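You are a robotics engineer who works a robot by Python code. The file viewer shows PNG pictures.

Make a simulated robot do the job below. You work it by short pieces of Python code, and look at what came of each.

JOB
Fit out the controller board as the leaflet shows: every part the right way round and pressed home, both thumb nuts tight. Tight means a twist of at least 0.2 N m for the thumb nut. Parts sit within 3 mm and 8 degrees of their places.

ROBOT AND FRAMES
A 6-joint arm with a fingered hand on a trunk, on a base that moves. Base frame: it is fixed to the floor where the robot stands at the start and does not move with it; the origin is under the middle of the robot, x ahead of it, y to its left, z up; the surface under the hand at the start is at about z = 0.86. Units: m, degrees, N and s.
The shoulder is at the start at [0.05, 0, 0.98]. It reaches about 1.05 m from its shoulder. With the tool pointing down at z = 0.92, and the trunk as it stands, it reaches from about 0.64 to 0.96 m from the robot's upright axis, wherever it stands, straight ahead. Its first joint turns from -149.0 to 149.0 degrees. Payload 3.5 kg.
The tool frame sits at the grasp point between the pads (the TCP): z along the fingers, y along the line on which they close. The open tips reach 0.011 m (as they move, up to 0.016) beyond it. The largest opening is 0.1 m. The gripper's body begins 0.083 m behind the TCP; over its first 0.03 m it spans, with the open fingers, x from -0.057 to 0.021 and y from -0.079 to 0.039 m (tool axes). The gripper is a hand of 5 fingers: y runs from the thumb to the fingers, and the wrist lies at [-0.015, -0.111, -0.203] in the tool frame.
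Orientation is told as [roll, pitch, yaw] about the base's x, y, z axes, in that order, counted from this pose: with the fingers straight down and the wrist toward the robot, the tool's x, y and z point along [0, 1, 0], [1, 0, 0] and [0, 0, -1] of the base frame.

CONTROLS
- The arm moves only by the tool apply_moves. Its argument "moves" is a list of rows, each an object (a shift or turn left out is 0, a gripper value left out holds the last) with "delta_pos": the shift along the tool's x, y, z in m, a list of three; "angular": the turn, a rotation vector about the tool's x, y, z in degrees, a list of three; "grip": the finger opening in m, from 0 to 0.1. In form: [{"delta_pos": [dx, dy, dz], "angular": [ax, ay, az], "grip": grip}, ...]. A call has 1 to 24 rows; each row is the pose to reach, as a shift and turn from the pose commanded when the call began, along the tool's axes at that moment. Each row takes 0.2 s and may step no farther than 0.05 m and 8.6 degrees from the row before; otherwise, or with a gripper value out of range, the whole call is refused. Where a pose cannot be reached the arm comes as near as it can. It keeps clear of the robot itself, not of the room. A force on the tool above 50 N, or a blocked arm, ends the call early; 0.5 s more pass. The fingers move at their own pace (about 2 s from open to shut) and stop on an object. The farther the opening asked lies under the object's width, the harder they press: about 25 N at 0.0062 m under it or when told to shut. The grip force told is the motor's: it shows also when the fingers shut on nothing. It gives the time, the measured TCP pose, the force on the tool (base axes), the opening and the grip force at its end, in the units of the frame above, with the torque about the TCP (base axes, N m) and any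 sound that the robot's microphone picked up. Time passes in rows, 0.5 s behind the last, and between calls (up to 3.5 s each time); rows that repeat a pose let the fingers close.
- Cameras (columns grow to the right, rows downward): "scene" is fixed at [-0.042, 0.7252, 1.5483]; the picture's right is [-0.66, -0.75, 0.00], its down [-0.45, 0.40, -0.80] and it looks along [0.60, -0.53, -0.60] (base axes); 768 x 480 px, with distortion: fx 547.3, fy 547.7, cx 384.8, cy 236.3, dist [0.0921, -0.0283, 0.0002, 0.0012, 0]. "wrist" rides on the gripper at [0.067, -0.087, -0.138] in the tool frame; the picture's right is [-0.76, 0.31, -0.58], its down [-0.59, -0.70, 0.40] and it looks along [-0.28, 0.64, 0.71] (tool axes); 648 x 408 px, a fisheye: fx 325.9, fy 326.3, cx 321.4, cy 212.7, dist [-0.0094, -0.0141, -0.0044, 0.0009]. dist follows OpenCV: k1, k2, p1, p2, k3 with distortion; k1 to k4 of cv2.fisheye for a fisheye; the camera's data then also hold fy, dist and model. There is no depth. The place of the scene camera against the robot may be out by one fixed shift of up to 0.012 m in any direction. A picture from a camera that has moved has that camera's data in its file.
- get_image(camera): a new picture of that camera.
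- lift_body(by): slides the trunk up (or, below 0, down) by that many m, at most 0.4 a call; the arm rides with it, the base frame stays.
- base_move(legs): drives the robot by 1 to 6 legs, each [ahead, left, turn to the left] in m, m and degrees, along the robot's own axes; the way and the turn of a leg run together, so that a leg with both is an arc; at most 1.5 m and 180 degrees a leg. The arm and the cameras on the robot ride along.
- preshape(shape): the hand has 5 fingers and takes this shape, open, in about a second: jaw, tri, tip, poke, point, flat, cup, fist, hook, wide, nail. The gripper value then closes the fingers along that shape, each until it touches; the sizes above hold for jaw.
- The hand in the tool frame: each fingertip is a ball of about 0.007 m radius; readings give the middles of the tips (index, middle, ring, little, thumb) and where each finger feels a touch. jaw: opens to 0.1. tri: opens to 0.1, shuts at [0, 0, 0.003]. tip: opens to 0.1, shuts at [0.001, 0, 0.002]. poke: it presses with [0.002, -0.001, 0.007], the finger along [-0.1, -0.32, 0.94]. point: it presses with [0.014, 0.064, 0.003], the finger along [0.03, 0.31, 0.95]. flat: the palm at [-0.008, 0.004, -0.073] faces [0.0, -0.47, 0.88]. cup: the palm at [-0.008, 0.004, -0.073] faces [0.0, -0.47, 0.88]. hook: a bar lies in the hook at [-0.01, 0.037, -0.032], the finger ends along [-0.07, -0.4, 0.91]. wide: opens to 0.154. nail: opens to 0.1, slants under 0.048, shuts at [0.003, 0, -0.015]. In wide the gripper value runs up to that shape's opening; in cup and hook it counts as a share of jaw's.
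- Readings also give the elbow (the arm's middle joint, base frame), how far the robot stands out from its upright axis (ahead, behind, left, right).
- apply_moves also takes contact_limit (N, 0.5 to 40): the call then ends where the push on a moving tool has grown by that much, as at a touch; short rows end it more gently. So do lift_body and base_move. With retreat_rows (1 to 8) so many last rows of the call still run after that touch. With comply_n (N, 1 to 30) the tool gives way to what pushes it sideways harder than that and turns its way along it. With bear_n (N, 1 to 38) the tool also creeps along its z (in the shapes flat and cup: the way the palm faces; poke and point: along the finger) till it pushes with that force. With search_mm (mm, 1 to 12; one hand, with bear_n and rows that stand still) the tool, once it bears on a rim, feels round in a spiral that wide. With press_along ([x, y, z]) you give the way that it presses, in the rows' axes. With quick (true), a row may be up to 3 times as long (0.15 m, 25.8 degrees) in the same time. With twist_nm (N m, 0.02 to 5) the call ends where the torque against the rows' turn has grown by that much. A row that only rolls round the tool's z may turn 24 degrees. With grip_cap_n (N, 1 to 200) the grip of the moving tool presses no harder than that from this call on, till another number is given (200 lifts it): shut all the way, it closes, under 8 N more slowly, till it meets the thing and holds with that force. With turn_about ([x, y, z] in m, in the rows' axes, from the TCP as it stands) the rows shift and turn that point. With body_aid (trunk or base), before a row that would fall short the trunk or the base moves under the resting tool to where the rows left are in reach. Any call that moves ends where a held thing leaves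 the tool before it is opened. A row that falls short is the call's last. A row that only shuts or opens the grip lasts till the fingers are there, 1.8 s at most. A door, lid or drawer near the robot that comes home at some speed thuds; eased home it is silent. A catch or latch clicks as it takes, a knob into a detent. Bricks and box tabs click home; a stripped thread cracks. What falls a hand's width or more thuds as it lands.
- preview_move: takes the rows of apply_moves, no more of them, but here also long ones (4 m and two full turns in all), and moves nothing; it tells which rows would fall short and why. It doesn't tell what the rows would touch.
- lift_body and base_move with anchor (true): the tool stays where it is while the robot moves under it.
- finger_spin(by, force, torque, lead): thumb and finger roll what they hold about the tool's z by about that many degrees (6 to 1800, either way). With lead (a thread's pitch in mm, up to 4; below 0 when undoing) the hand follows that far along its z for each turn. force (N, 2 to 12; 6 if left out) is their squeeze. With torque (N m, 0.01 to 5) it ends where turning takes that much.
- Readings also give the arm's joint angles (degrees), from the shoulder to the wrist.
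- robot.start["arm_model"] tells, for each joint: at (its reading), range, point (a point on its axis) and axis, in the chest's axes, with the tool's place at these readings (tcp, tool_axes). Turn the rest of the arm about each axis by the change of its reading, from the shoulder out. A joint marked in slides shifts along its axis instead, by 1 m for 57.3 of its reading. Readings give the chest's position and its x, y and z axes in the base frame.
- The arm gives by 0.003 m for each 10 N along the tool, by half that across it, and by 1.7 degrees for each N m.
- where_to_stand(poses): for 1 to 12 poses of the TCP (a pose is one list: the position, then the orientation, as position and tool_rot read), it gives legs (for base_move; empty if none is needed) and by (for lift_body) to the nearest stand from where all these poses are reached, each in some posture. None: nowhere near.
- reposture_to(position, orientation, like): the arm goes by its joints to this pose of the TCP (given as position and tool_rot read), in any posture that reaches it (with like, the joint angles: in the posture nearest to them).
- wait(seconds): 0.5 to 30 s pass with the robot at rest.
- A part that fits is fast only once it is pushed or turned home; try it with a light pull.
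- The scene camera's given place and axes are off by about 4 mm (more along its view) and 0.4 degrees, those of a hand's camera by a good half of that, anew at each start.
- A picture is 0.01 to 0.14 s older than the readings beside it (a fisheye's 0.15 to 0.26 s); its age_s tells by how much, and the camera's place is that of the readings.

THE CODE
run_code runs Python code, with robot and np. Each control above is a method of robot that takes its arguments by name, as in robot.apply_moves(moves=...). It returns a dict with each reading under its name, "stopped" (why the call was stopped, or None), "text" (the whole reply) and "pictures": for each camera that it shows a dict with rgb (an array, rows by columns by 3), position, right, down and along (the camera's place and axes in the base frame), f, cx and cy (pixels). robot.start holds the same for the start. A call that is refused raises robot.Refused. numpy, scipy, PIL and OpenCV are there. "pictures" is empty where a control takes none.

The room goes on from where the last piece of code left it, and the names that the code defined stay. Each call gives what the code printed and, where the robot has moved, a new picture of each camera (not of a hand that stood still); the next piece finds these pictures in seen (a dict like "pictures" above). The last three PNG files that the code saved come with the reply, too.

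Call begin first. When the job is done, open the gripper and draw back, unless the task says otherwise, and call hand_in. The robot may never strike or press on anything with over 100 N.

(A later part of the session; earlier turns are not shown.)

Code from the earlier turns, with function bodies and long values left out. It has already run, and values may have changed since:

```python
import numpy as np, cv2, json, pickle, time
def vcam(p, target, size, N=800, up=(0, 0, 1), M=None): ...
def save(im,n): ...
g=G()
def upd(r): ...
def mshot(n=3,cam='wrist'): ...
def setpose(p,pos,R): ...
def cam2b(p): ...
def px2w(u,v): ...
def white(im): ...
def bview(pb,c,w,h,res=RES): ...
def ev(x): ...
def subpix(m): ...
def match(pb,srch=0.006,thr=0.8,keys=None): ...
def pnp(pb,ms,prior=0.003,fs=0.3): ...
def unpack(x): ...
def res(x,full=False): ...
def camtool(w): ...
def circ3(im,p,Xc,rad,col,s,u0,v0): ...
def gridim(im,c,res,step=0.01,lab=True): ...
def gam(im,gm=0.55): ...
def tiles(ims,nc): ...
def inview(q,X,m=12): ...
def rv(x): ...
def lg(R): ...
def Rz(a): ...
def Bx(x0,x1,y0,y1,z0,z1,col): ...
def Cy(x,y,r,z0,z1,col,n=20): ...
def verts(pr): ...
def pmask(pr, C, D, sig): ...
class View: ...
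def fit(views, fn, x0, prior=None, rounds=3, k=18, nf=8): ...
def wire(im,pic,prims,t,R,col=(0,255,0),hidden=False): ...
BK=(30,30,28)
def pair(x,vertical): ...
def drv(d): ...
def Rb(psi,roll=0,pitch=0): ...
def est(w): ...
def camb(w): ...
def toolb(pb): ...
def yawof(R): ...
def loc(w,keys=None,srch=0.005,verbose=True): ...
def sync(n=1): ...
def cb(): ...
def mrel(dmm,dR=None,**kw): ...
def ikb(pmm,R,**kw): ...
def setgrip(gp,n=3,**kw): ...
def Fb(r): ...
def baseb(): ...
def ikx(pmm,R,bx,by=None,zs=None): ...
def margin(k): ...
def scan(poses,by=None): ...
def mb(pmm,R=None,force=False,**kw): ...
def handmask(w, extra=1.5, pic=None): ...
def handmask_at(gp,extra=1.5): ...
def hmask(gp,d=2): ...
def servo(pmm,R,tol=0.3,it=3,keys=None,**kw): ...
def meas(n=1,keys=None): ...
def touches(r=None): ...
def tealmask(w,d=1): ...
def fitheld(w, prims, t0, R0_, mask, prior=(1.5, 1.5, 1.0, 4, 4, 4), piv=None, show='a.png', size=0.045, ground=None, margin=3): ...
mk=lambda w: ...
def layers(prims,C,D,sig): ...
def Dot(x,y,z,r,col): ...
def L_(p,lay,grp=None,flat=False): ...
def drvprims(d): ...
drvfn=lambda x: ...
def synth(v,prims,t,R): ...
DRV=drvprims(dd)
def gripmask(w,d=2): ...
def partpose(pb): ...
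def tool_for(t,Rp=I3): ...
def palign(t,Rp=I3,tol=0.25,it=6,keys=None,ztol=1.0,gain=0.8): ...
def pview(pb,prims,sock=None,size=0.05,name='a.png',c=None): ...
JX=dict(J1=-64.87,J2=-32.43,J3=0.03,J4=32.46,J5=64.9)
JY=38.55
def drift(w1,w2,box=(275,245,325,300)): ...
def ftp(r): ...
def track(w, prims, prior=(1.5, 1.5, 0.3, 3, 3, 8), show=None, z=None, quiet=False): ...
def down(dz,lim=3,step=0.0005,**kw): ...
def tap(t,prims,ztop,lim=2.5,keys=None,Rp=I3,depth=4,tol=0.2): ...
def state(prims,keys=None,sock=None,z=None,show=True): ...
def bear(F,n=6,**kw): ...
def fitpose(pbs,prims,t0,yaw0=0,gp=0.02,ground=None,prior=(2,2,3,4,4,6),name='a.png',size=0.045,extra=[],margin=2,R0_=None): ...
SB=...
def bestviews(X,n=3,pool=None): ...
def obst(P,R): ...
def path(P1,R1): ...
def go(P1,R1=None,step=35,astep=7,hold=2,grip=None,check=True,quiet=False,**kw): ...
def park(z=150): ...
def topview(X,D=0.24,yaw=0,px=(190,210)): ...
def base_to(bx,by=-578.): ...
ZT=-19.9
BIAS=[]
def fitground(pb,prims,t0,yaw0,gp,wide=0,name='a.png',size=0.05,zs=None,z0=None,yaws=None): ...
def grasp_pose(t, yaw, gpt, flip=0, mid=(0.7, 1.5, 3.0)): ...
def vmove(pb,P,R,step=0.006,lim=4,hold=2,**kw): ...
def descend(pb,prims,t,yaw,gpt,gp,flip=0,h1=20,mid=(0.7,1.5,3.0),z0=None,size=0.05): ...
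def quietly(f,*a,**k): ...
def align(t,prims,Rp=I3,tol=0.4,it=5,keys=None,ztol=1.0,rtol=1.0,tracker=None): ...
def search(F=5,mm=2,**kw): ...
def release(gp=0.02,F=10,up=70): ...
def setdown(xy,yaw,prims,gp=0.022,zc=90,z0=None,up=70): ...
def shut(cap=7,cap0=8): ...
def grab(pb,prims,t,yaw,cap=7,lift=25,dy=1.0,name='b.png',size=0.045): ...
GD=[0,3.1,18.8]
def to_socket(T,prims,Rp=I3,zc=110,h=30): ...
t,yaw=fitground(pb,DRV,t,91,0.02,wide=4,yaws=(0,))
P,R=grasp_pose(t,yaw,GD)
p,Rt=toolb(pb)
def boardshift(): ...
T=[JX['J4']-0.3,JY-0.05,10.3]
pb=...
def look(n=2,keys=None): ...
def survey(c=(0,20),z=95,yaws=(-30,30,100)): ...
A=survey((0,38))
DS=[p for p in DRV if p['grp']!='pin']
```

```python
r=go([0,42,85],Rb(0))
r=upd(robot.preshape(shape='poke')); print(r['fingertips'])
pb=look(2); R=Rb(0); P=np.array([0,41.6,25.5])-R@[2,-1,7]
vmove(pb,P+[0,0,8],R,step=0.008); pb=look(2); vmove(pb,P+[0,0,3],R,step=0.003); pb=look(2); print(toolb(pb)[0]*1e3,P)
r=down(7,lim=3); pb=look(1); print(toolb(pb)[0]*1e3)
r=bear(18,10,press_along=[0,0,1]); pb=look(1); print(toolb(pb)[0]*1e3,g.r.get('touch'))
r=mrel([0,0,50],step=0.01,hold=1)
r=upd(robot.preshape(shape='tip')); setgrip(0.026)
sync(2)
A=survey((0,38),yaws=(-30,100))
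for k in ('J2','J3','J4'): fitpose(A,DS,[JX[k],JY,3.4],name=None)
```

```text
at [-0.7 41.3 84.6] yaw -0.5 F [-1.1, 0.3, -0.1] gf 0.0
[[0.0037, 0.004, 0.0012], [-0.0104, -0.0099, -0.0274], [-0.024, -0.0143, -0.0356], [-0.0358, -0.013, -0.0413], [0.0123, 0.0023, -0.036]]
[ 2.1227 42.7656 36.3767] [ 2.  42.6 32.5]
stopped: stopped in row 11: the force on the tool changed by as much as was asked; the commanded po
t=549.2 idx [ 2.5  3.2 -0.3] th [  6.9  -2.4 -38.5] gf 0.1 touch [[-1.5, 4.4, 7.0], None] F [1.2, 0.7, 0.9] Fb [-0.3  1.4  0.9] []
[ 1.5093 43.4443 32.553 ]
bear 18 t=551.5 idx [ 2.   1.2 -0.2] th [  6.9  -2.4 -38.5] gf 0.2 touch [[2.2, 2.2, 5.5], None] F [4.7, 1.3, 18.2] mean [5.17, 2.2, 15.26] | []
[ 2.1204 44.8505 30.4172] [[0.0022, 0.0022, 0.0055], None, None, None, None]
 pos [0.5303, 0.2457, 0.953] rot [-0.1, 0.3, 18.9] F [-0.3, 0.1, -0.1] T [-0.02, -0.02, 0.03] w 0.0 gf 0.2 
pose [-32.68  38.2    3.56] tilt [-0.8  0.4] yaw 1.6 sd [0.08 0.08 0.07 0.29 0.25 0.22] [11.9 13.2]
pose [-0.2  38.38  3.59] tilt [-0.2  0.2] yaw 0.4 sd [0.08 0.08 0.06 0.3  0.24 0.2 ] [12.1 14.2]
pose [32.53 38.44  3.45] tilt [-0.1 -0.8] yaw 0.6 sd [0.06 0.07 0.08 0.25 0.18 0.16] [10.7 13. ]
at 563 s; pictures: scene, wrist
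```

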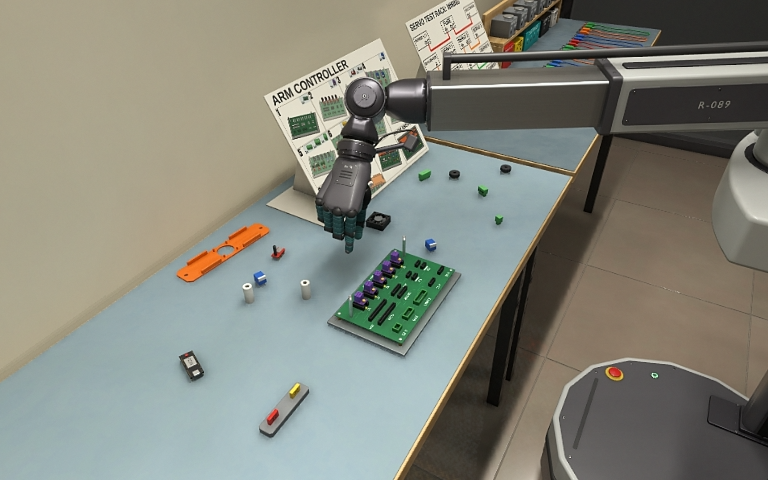

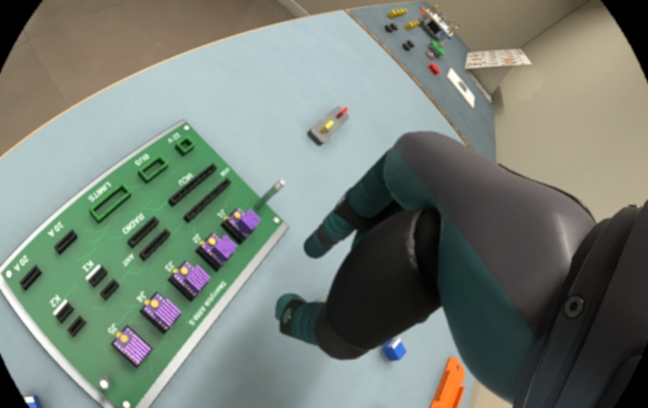

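```python
park(150); w=base_to(-200,-578)
def viewat(X,yaw,z=70,off=(35,-5),n=3,pitch=0):
    R=Rb(yaw,pitch=pitch); P=np.array([X[0],X[1],z])-Rb(yaw)@[off[0],off[1],0]
    go(P,R,quiet=True); return look(n)
RV=[]
r=go([-60,130,110],Rb(0)); pb=look(2); pb=look(2); pb=look(2)
for yaw,off in [(-60,(35,0)),(-20,(20,40)),(15,(30,50))]:
    try: RV.append(viewat([-8,265],yaw,z=70,off=off))
    except RuntimeError as e: print(yaw,e)
P,R=topview([-50,250,-10],D=0.235,yaw=-10); print(ikb(P,R),obst(P,R))
save(tiles([gam(vcam(q,[-0.006,0.265,-0.004],0.06,500)['rgb'],0.7) for q in RV],3),'a.png'); print([q['ok'] for q in RV])
```

```text
at [437.2  87.8 147.5] yaw 0.0 F [-0.4, 0.3, 0.1] gf 0.0
base [-198. -578.] [-0.1203, 0.2345, 19.0] tool [-198.    91.7  148.8]
at [-60.1 128.6 109.6] yaw 0.1 F [-0.2, -0.4, -0.4] gf 0.0
{'yaw': -16.0, 'el': -1.4, 'L': 0.807, 'bend': 79.8, 'ok': True} -44.68804862013512
[False, False, False]
at 579 s; pictures: scene, wrist, a.png
```

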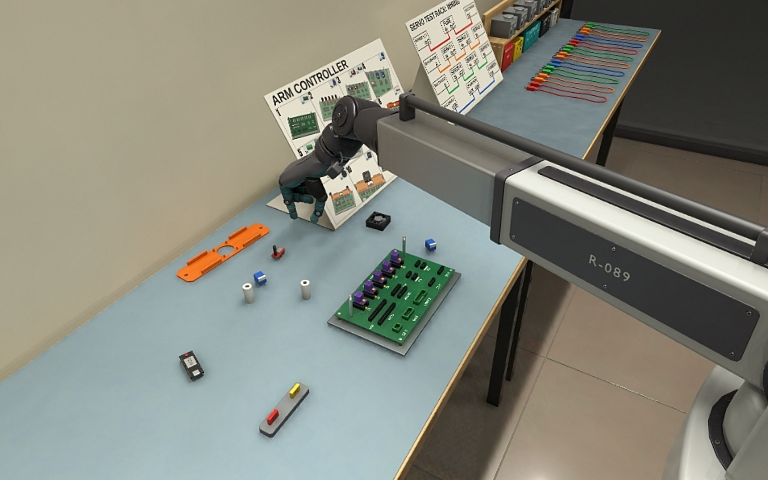

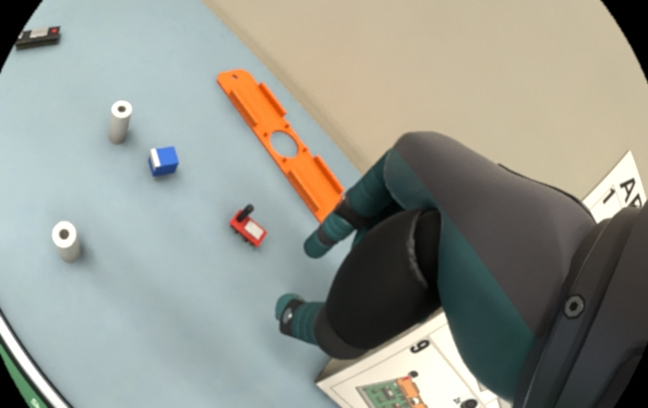

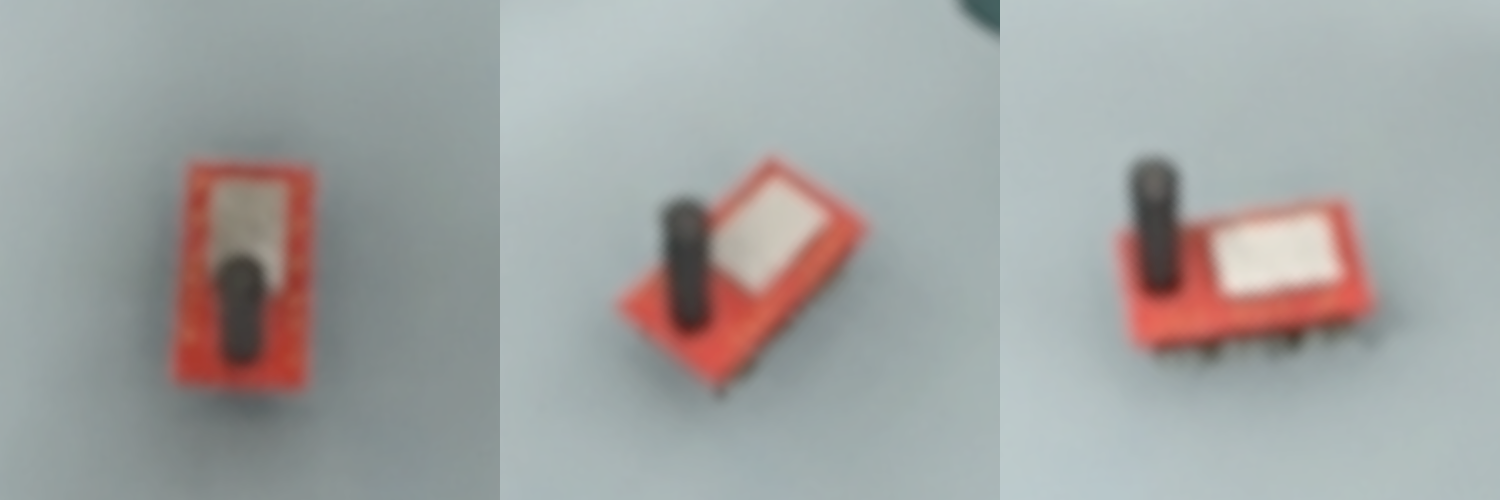

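```python
r=go([10,150,70],Rb(0)); r=go([10,150,15],Rb(0),step=15); RV.append(look(4))
r=go([-10,160,70],Rb(0)); r=go([-30,170,60],Rb(30,pitch=-25),step=15); RV.append(look(4))
save(tiles([gam(vcam(q,[-0.006,0.265,-0.004],0.06,700)['rgb'],0.7) for q in RV[-2:]],2),'a.png'); print([q['ok'] for q in RV])
save(tiles([gridim(gam(bview(q,[-0.006,0.265,-0.0103],0.05,0.05,0.0001),0.7),[-0.006,0.265],0.0001,0.005) for q in RV[:3]],3),'b.png')
```

```text
at [ 10.2 148.3  69.5] yaw -0.1 F [-0.3, 0.3, -0.1] gf 0.1
at [  8.6 148.7  15. ] yaw 0.1 F [-0.4, -0.6, 0.7] gf 0.1
at [-11.7 159.1  69.3] yaw 0.0 F [-0.2, -0.2, 0.0] gf 0.2
at [-30.3 168.6  60.5] yaw 30.0 F [-0.4, -0.2, -0.1] gf 0.0
[False, False, False, False, False]
at 584 s; pictures: scene, wrist, a.png, b.png
```

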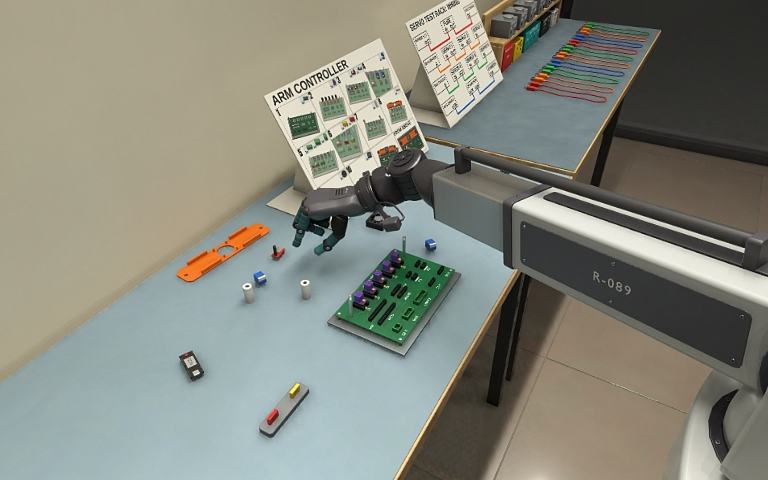

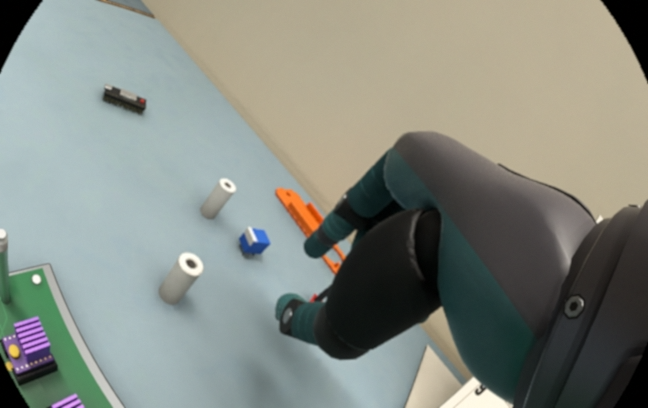

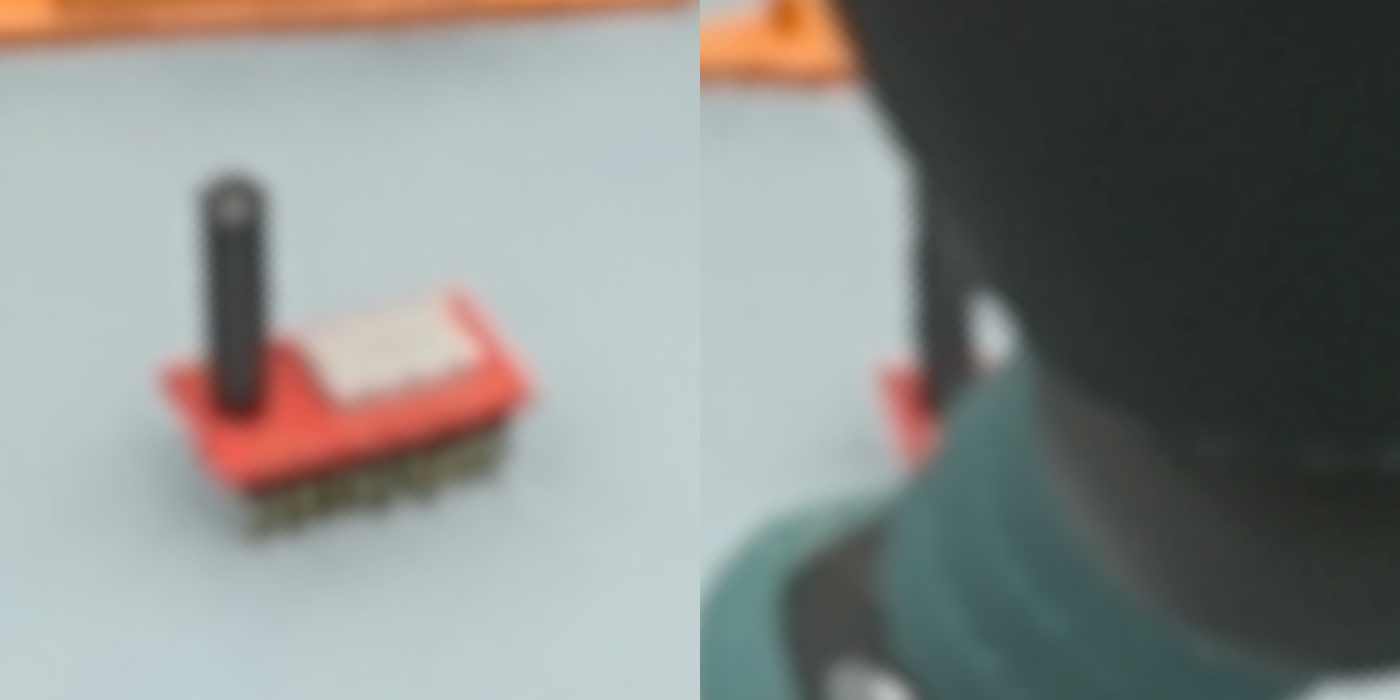

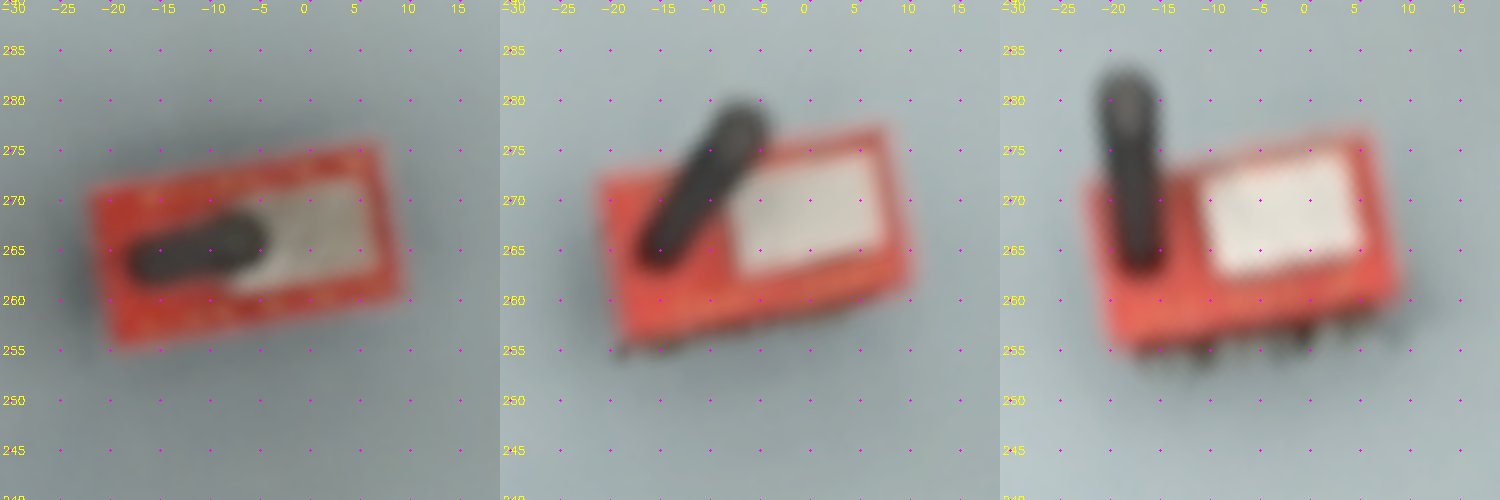

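```python
def fitmodel(pbs,primfn,d0,t0,yaw0,prior_d,gp=0.026,zs=0.3,name='a.png',size=0.06,iters=3,margin=4):
    pbs=[dict(q) for q in pbs]; x=np.r_[t0,yaw0,d0].astype(float); x0=x.copy()
    fn=lambda x:(primfn(x[4:]),x[:3]*1e-3,Rz(x[3]))
    for it in range(iters):
        pr,t,R=fn(x); offs=[]
        for i,q in enumerate(pbs):
            if q.get('ok'): offs.append(np.zeros(3)); continue
            v=View(q,pr,t,R,margin=margin+2,mask=hmask(gp,3),ground=0)
            o,_,_=fit([v],lambda o:(pr,t+o*1e-3,R),np.zeros(3),prior=[2,2,0.4],rounds=1)
            q['position']=q['position']-o*1e-3; offs.append(o)
        vs=[View(q,pr,t,R,margin=margin,mask=hmask(gp,3),ground=0) for q in pbs]
        x,sd,e=fit(vs,fn,x,prior=np.r_[3,3,zs,5,prior_d],rounds=2,nf=4)
    print('pose',x[:4].round(2),'dims',x[4:].round(2),'sd',sd[4:].round(2),np.round(e,1))
    pr,t,R=fn(x); c=np.vstack([verts(p) for p in pr]); c=R@((c.min(0)+c.max(0))/2)+t
    V=[vcam(q,c,size,380) for q in pbs]; S=[vcam(synth(v,pr,t,R),c,size,380) for v in vs]
    save(tiles([gam(v['rgb'],0.7) for v in V]+[gam(v['rgb'],0.7) for v in S]+[wire(gam(v['rgb'],0.7),v,pr,t,R) for v in V],len(V)),name)
    return x
def radprims(d):
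    L,W,zp,cx0,cx1,cw,ch,ax,ar,az=d; P=[]
    for s in (-1,1):
        for k in range(10):
            x=(k-4.5)*2.54; P.append(L_(Bx(x-0.32,x+0.32,s*6.4-0.32,s*6.4+0.32,-0.3,zp-4,(150,130,80)),0,'pin',True))
        P.append(L_(Bx(-12.7,12.7,s*6.4-1.25,s*6.4+1.25,zp-4.1,zp-1.6,BK),1,'hd'))
    P.append(L_(Bx(-L/2,L/2,-W/2,W/2,zp-1.6,zp,(200,50,40)),2,'pcb'))
    P.append(L_(Bx(cx0,cx1,-cw/2,cw/2,zp,zp+ch,(200,195,180)),3,'can'))
    P.append(L_(Cy(ax,0,ar,zp,az,(35,35,35),12),4,'ant'))
    return P
xr=fitmodel(RV[:4],radprims,[29.5,16,9.6,-12.5,1.8,9.2,2.5,10,2.5,34],[-6.2,265.8,ZT],189.5,[1,1,0.3,1,1,1,1,1,1,3],zs=0.1)
```

```text
pose [ -5.92 265.88 -19.96 190.22] dims [ 29.2   15.82   9.45 -11.38   3.18   9.76   2.97  10.24   2.77  32.17] sd [0.11 0.1  0.09 0.07 0.08 0.08 0.09 0.05 0.02 0.12] [7.6 7.8 8.5 6.7]
at 584 s; pictures: a.png
```

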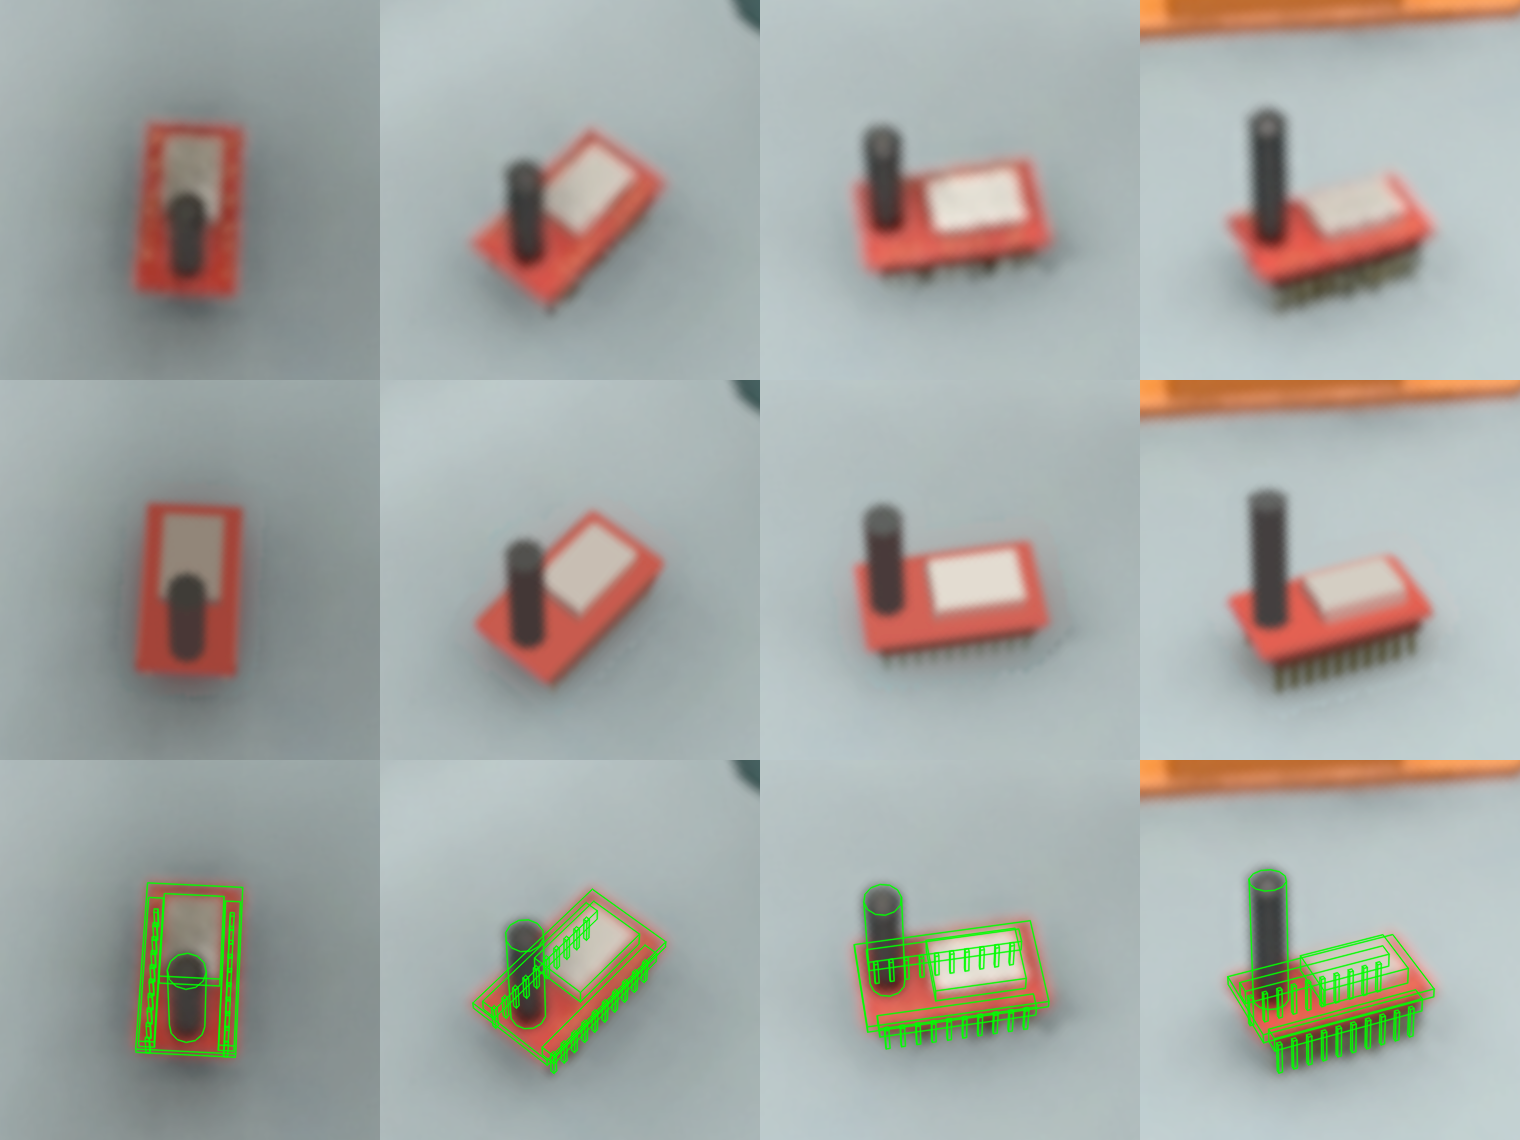

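```python
RAD=radprims(xr[4:]); GR=[0,0,9.0]
t,yaw=xr[:3].copy(),xr[3]
P,R=grasp_pose(t,yaw,GR,180,mid=(0.5,1.0,3)); print(ikb(P,R),obst(P,R))
r=go([-30,170,80],Rb(10)); r=go(P+[0,0,80],R); r=go(P+[0,0,50],R)
pb=look(3); t,yaw=fitground(pb,RAD,t,yaw,0.026,wide=2,name=None)
pb,t,yaw=descend(pb,RAD,t,yaw,[0,0,10.5],0.026,flip=180,h1=25,mid=(0.5,1.0,3),size=0.06)
```

```text
{'yaw': -18.0, 'el': -9.6, 'L': 0.732, 'bend': 49.1, 'ok': True} 100.52410105797014
at [-31.  169.2  80.2] yaw 9.9 F [0.2, -0.8, 0.3] gf 0.1
at [ -5.2 263.1  73.1] yaw 10.1 F [0.0, 0.4, 0.0] gf 0.1
at [ -7.  264.2  42.2] yaw 10.1 F [0.3, -0.4, -0.8] gf 0.0
ground pose [ -4.99 267.76 -20.18] yaw 190.4 sd [0.12 0.31 0.57 0.21] [7.5] reading
ground pose [ -4.41 267.26 -20.91] yaw 190.0 sd [0.09 0.24 0.38 0.08] [8.6] reading
ground pose [ -4.1  267.43 -21.44] yaw 190.7 sd [0.1  0.22 0.31 0.19] [9.3] reading
left to go (tool axes) [-0.92  0.69  1.45] [-0.  -0.1  0.6] t=591.2 idx [ 0.7 19.5  4.7] th [ -0.3 -21.2   2.8] gf 0.2 touch None F [-0.5, 0.2, 0.0]
at 591 s; pictures: scene, wrist, a.png
```

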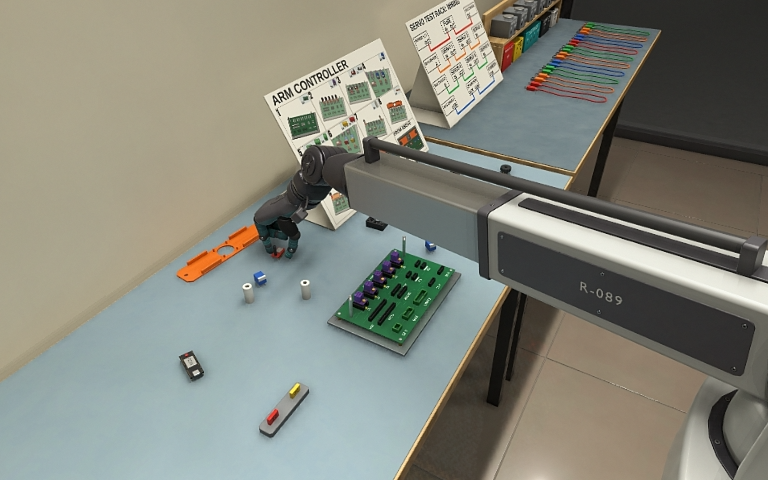

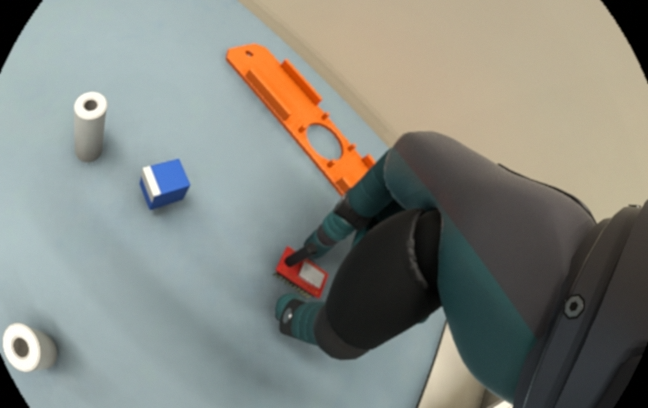

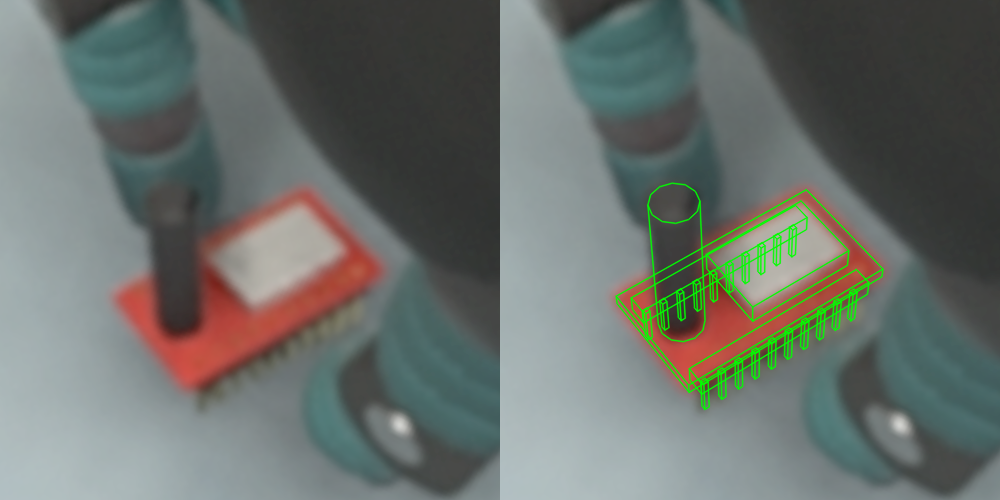

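```python
def touchtable(maxd=7):
    r=down(maxd,lim=2,step=0.0004); assert r['stopped'],'no table'
    w=mshot(2); q=camb(w); p,Rt=toolb(q); dz=(ZT+11.2)-p[2]*1e3; print('touch at reading z %.2f, correction %.2f'%(p[2]*1e3,dz),g.r.get('touch'))
    g.BO=g.BO-np.array([0,0,dz*1e-3]); return dz
dz=touchtable()
r=mrel([0,0,1.0],hold=3,quiet=True); print(ftp(r))
pb=look(4); print(toolb(pb)[0]*1e3)
t,yaw=fitground(pb,RAD,t,yaw,0.026,zs=0.3,size=0.06)
P,R=grasp_pose(t,yaw,GR,180,mid=(0.5,1.0,3)); p,Rt=toolb(pb); print((Rt.T@(P-p*1e3)).round(2))
pbR=pb
```

```text
stopped: stopped in row 4: the force on the tool changed by as much as was asked; the commanded pos
t=592.6 idx [ 0.7 19.5  4.7] th [ -0.3 -21.2   2.8] gf 0.1 touch [None, [4.5, -22.7, 12.3]] F [-0.1, -0.2, 0.9] Fb [ 0.2 -0.2  0.9] []
touch at reading z -6.70, correction -2.00 [None, None, None, None, [0.0045, -0.0227, 0.0123]]
t=593.4 idx [ 0.7 19.5  4.7] th [ -0.3 -21.2   2.8] gf 0.0 touch None F [-0.1, 0.1, -0.1]
[ -5.4112 266.109   -7.3536]
ground pose [ -4.86 266.42 -20.78] yaw 191.0 sd [0.08 0.17 0.23 0.19] [9.3] reading
[-1.12 -0.79  1.42]
at 593 s; pictures: scene, wrist, a.png
```

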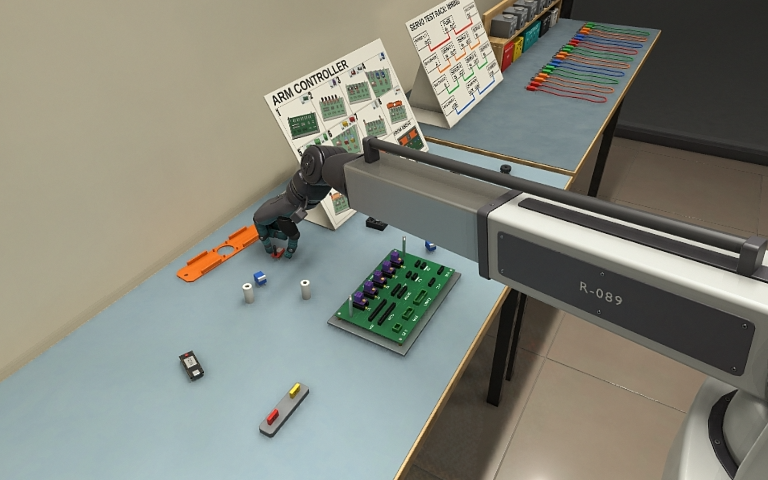

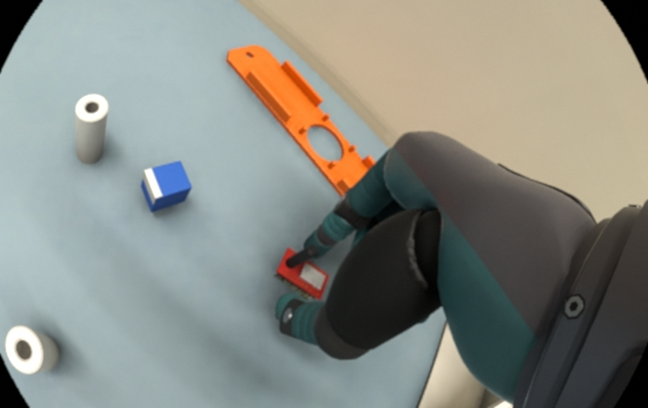

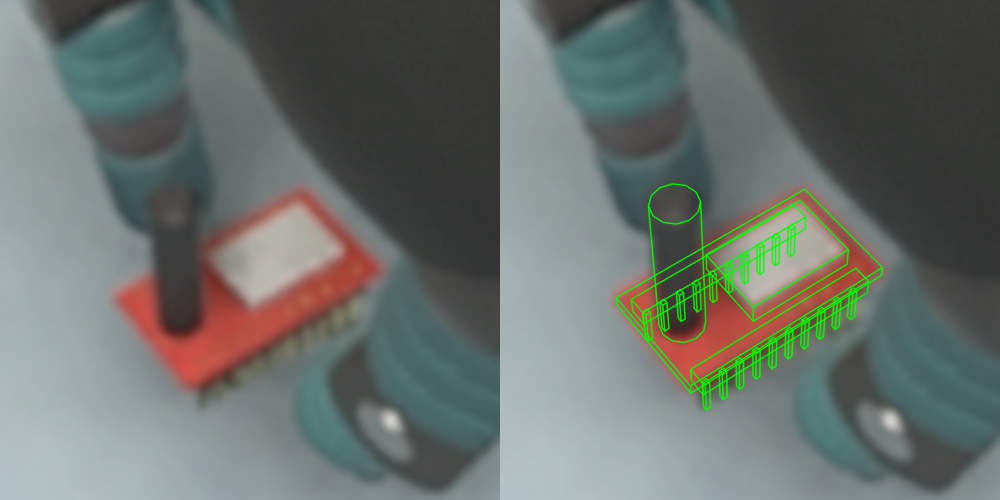

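```python
_radprims=radprims
def radprims(d):
    P=_radprims(d); L,W,zp,cx0,cx1,cw,ch,ax,ar,az=d; P=P[:-1]
    P+=[L_(Cy(ax,0,ar,zp,az-ar*0.7,(35,35,35),12),4,'ant'),L_(Cy(ax,0,ar*0.68,az-ar*0.7,az-0.2*ar,(50,50,50),12),5,'ant2')]
    return P
RV2=[dict(q) for q in RV[:4]]
for q in RV2: q['position']=q['position']+np.array([1.0,0.5,-1.0])*1e-3
xr=fitmodel(RV2+[pbR],radprims,xr[4:],[-4.9,266.2,ZT],190.6,[1,1,0.3,1,1,1,1,1,1,3],zs=0.05,name='a.png')
RAD=radprims(xr[4:])
t,yaw=fitground(pbR,RAD,xr[:3],xr[3],0.026,zs=0.15,name=None)
P,R=grasp_pose(t,yaw,GR,180,mid=(0.5,1.0,3)); p,Rt=toolb(pbR); print((Rt.T@(P-p*1e3)).round(2))
grab(pbR,RAD,t,yaw,lift=15)
```

```text
pose [ -5.02 266.18 -19.96 190.33] dims [ 29.1   15.71   9.42 -11.3    3.16   9.73   2.87  10.08   2.77  33.17] sd [0.08 0.09 0.07 0.06 0.06 0.07 0.07 0.04 0.02 0.1 ] [ 7.6  7.8  8.3  6.6 10.1]
ground pose [ -5.11 266.01 -20.05] yaw 190.9 sd [0.05 0.1  0.14 0.19] [9.2] reading
[-0.8  -1.14  0.7 ]
tH at table [-0.3   0.85 12.7 ]
t=595.1 idx [ 1.5 14.6  3.1] th [  0.  -10.6   2. ] gf 8.0 touch [[0.8, 10.0, 4.2], [-0.3, -5.6, 4.7]] F [0.6, 0.2, 2.1]
t=595.8 idx [ 1.5 14.6  3.1] th [  0.1 -12.    2.7] gf 7.3 touch [[1.5, 9.0, 4.8], [-0.4, -4.8, 5.3]] F [0.3, 0.5, 2.8]
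OFF/STOP  stopped in row 5: the held thing left the tool; the commanded pose is now the measured one [-0.002   0.0021 -0.0032]
t=597.1 idx [1.2 6.6 1.9] th [-0.2 -3.1  0.6] gf 7.1 touch None F [0.6, 0.2, -0.4] stopped in row 5: the held thing left the tool; the commanded pose is now the measured one
held dx [ 0.26 -2.96  0.15  1.29 -6.36 16.67] sd [0.14 0.22 0.29 1.7  0.5  0.66] e [24.2] t [-2.04 -3.38 12.47] rot vs nominal [   8.9    0.9 -151.8]
at 598 s; pictures: scene, wrist, a.png, b.png
```

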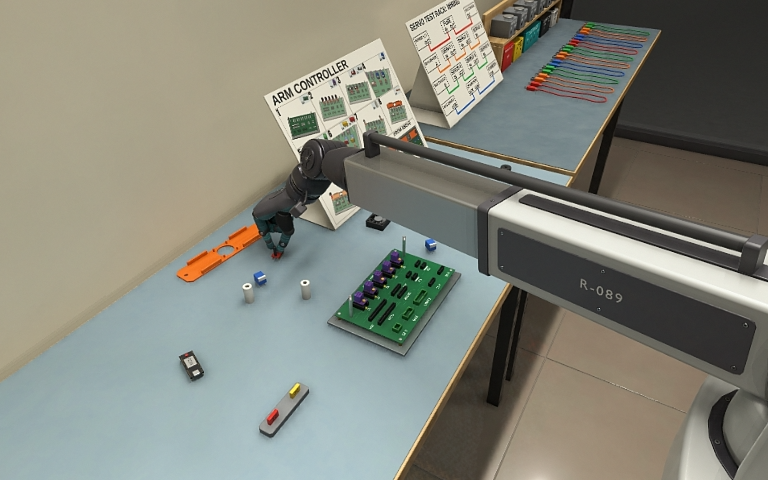

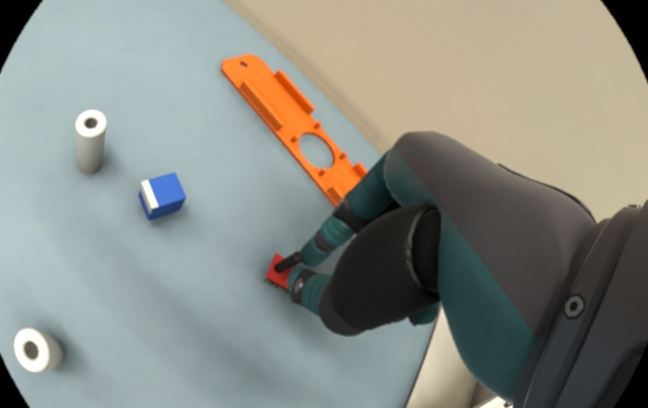

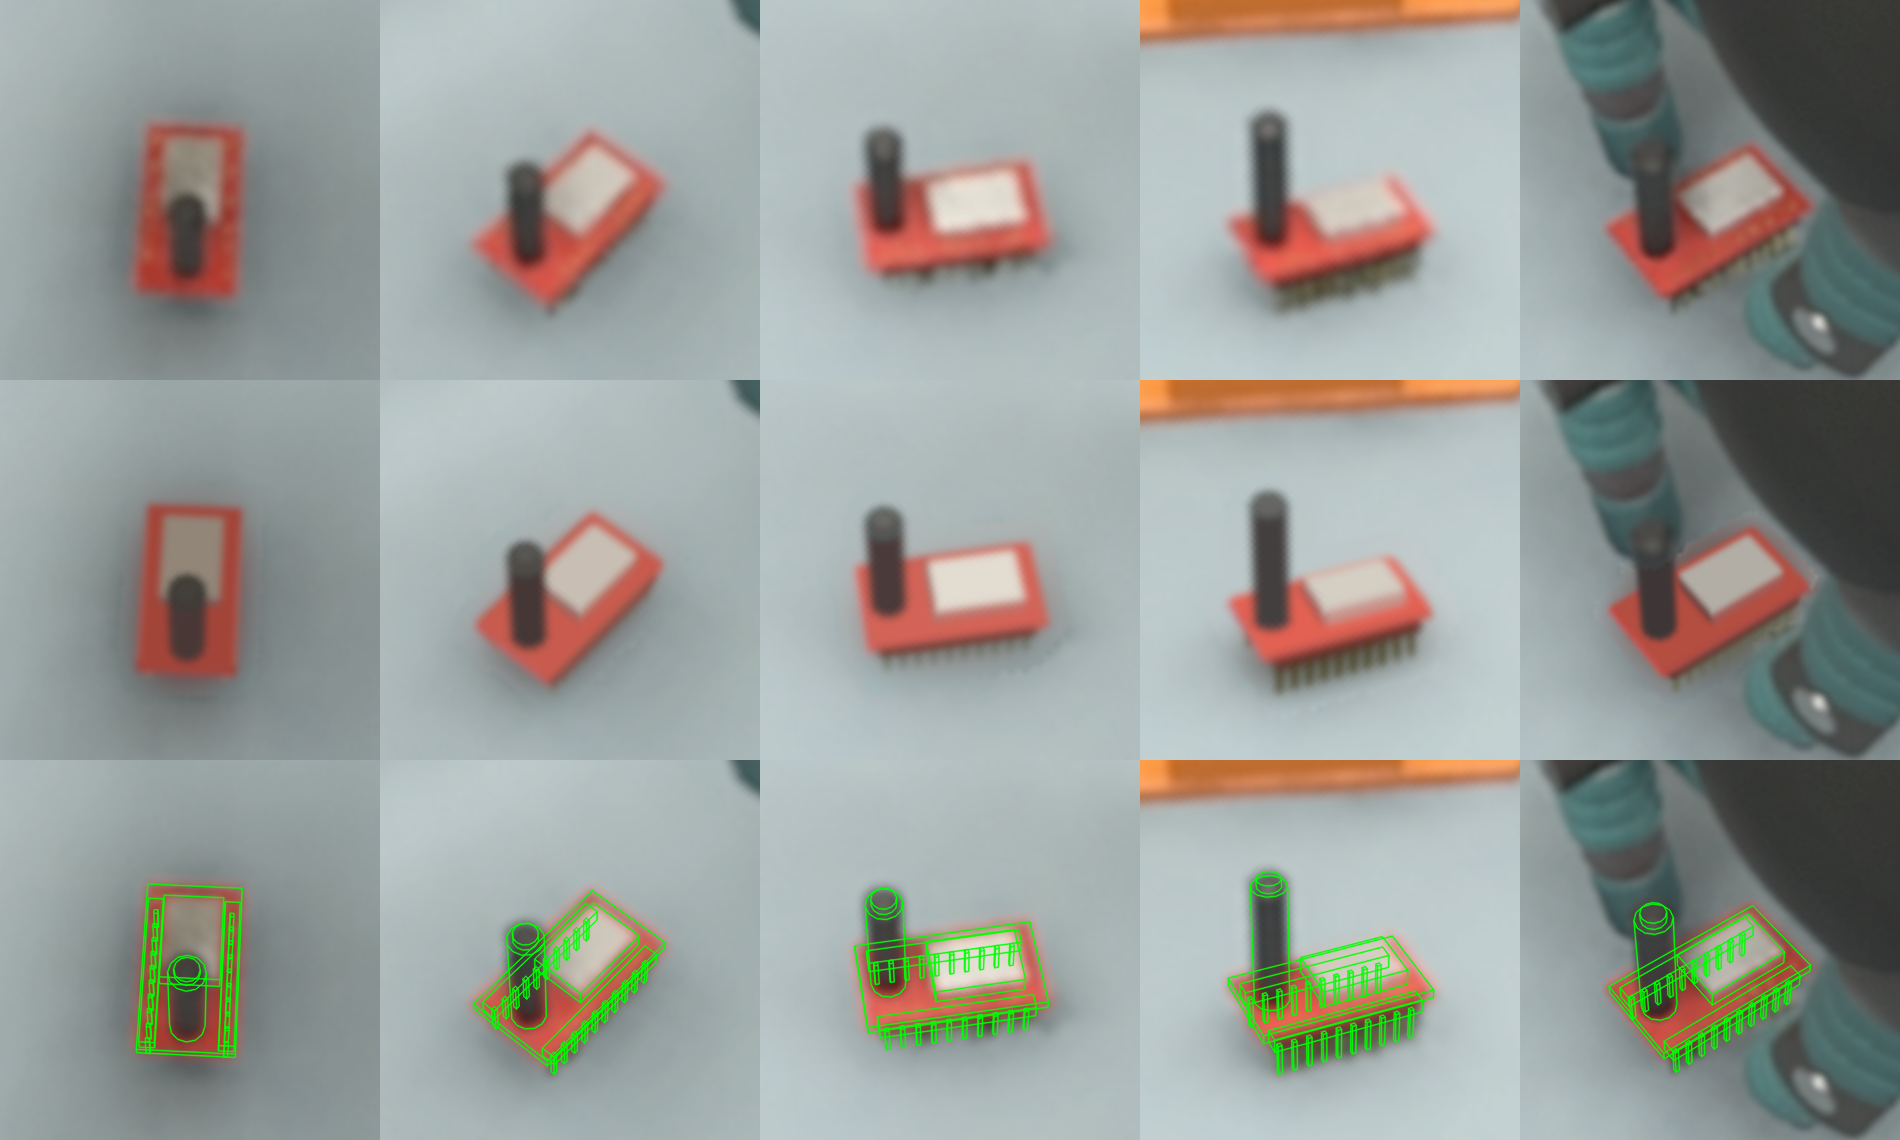

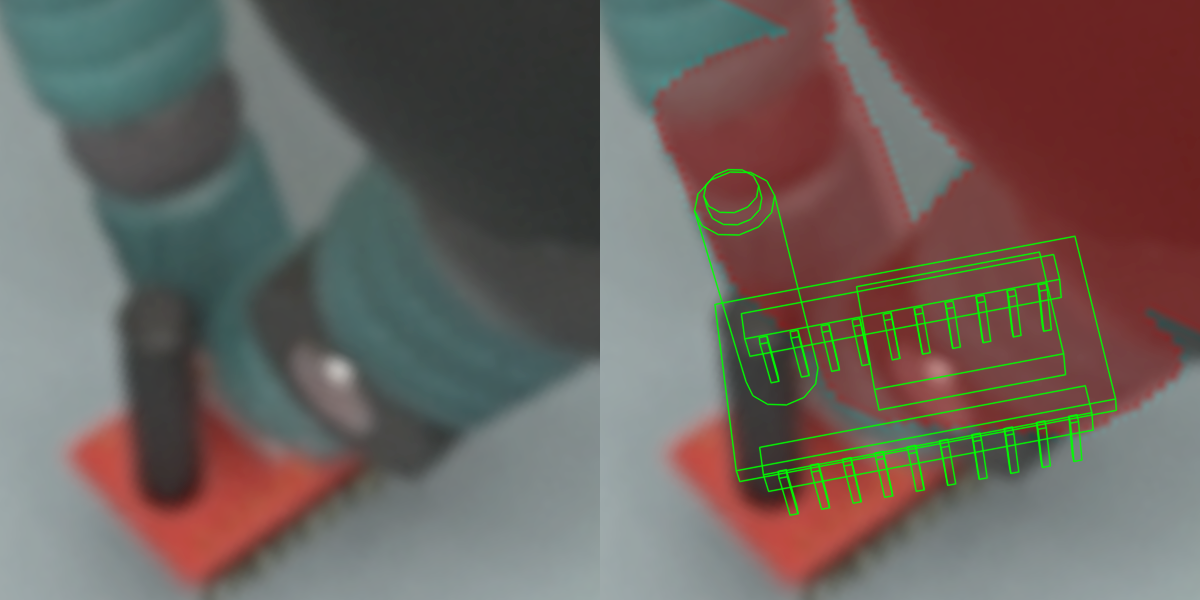

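```python
r=setgrip(0.026,4); r=mrel([0,0,45],step=0.008,hold=1,quiet=True); sync(2)
pb=look(3); t,yaw=fitground(pb,RAD,t,yaw,0.026,wide=4,zs=0.5,size=0.06)
r=setgrip(0.018,3)
spot=np.array([15,175.])
for roll,pitch in [(0,0),(12,0),(24,0),(12,8),(12,-8)]:
    R=Rb(0,roll=roll,pitch=pitch)
    go([*spot,45] if (roll,pitch)==(0,0) else [*spot,10],R,quiet=True,hold=0); go([*spot,-3],R,quiet=True,step=10)
    r=quietly(down,12,lim=2,step=0.0005); p,Rt=toolb(camb(mshot(1)))
    ft=np.array(r['fingertips'])*1e3; tc=r.get('touch') or [None]*5
    for i in (0,4):
        if tc[i]:
            c=np.array(tc[i])*1e3; zc=(Rt@c)[2]; print(roll,pitch,'finger',i,'touch',c,'rel',(c-ft[i]).round(1),'centres over table idx %.1f th %.1f'%((Rt@ft[0])[2]-zc,(Rt@ft[4])[2]-zc),'tcp z %.1f'%(p[2]*1e3))
    mrel([0,0,10],quiet=True); sync(1)
```

```text
ground pose [ -5.84 265.77 -21.06] yaw 194.2 sd [0.09 0.19 0.38 0.19] [8.1] reading
0 0 finger 4 touch [  4.1 -19.   11.9] rel [ 4.1 -2.4  8.7] centres over table idx 8.5 th 8.7 tcp z -10.1
12 0 finger 4 touch [ -5.2 -17.   11.4] rel [-5.2 -0.4  8.2] centres over table idx 9.3 th 9.1 tcp z -9.4
24 0 finger 4 touch [ -4.7 -18.4  11.1] rel [-4.7 -1.8  7.9] centres over table idx 9.6 th 9.1 tcp z -9.3
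12 8 finger 0 touch [-4.6 18.9 10. ] rel [-6.1  3.4  6.7] centres over table idx 8.2 th 12.6 tcp z -8.5
12 -8 finger 4 touch [ -6.7 -18.3  11.4] rel [-6.7 -1.7  8.2] centres over table idx 14.2 th 9.6 tcp z -6.9
at 636 s; pictures: scene, wrist, a.png
```

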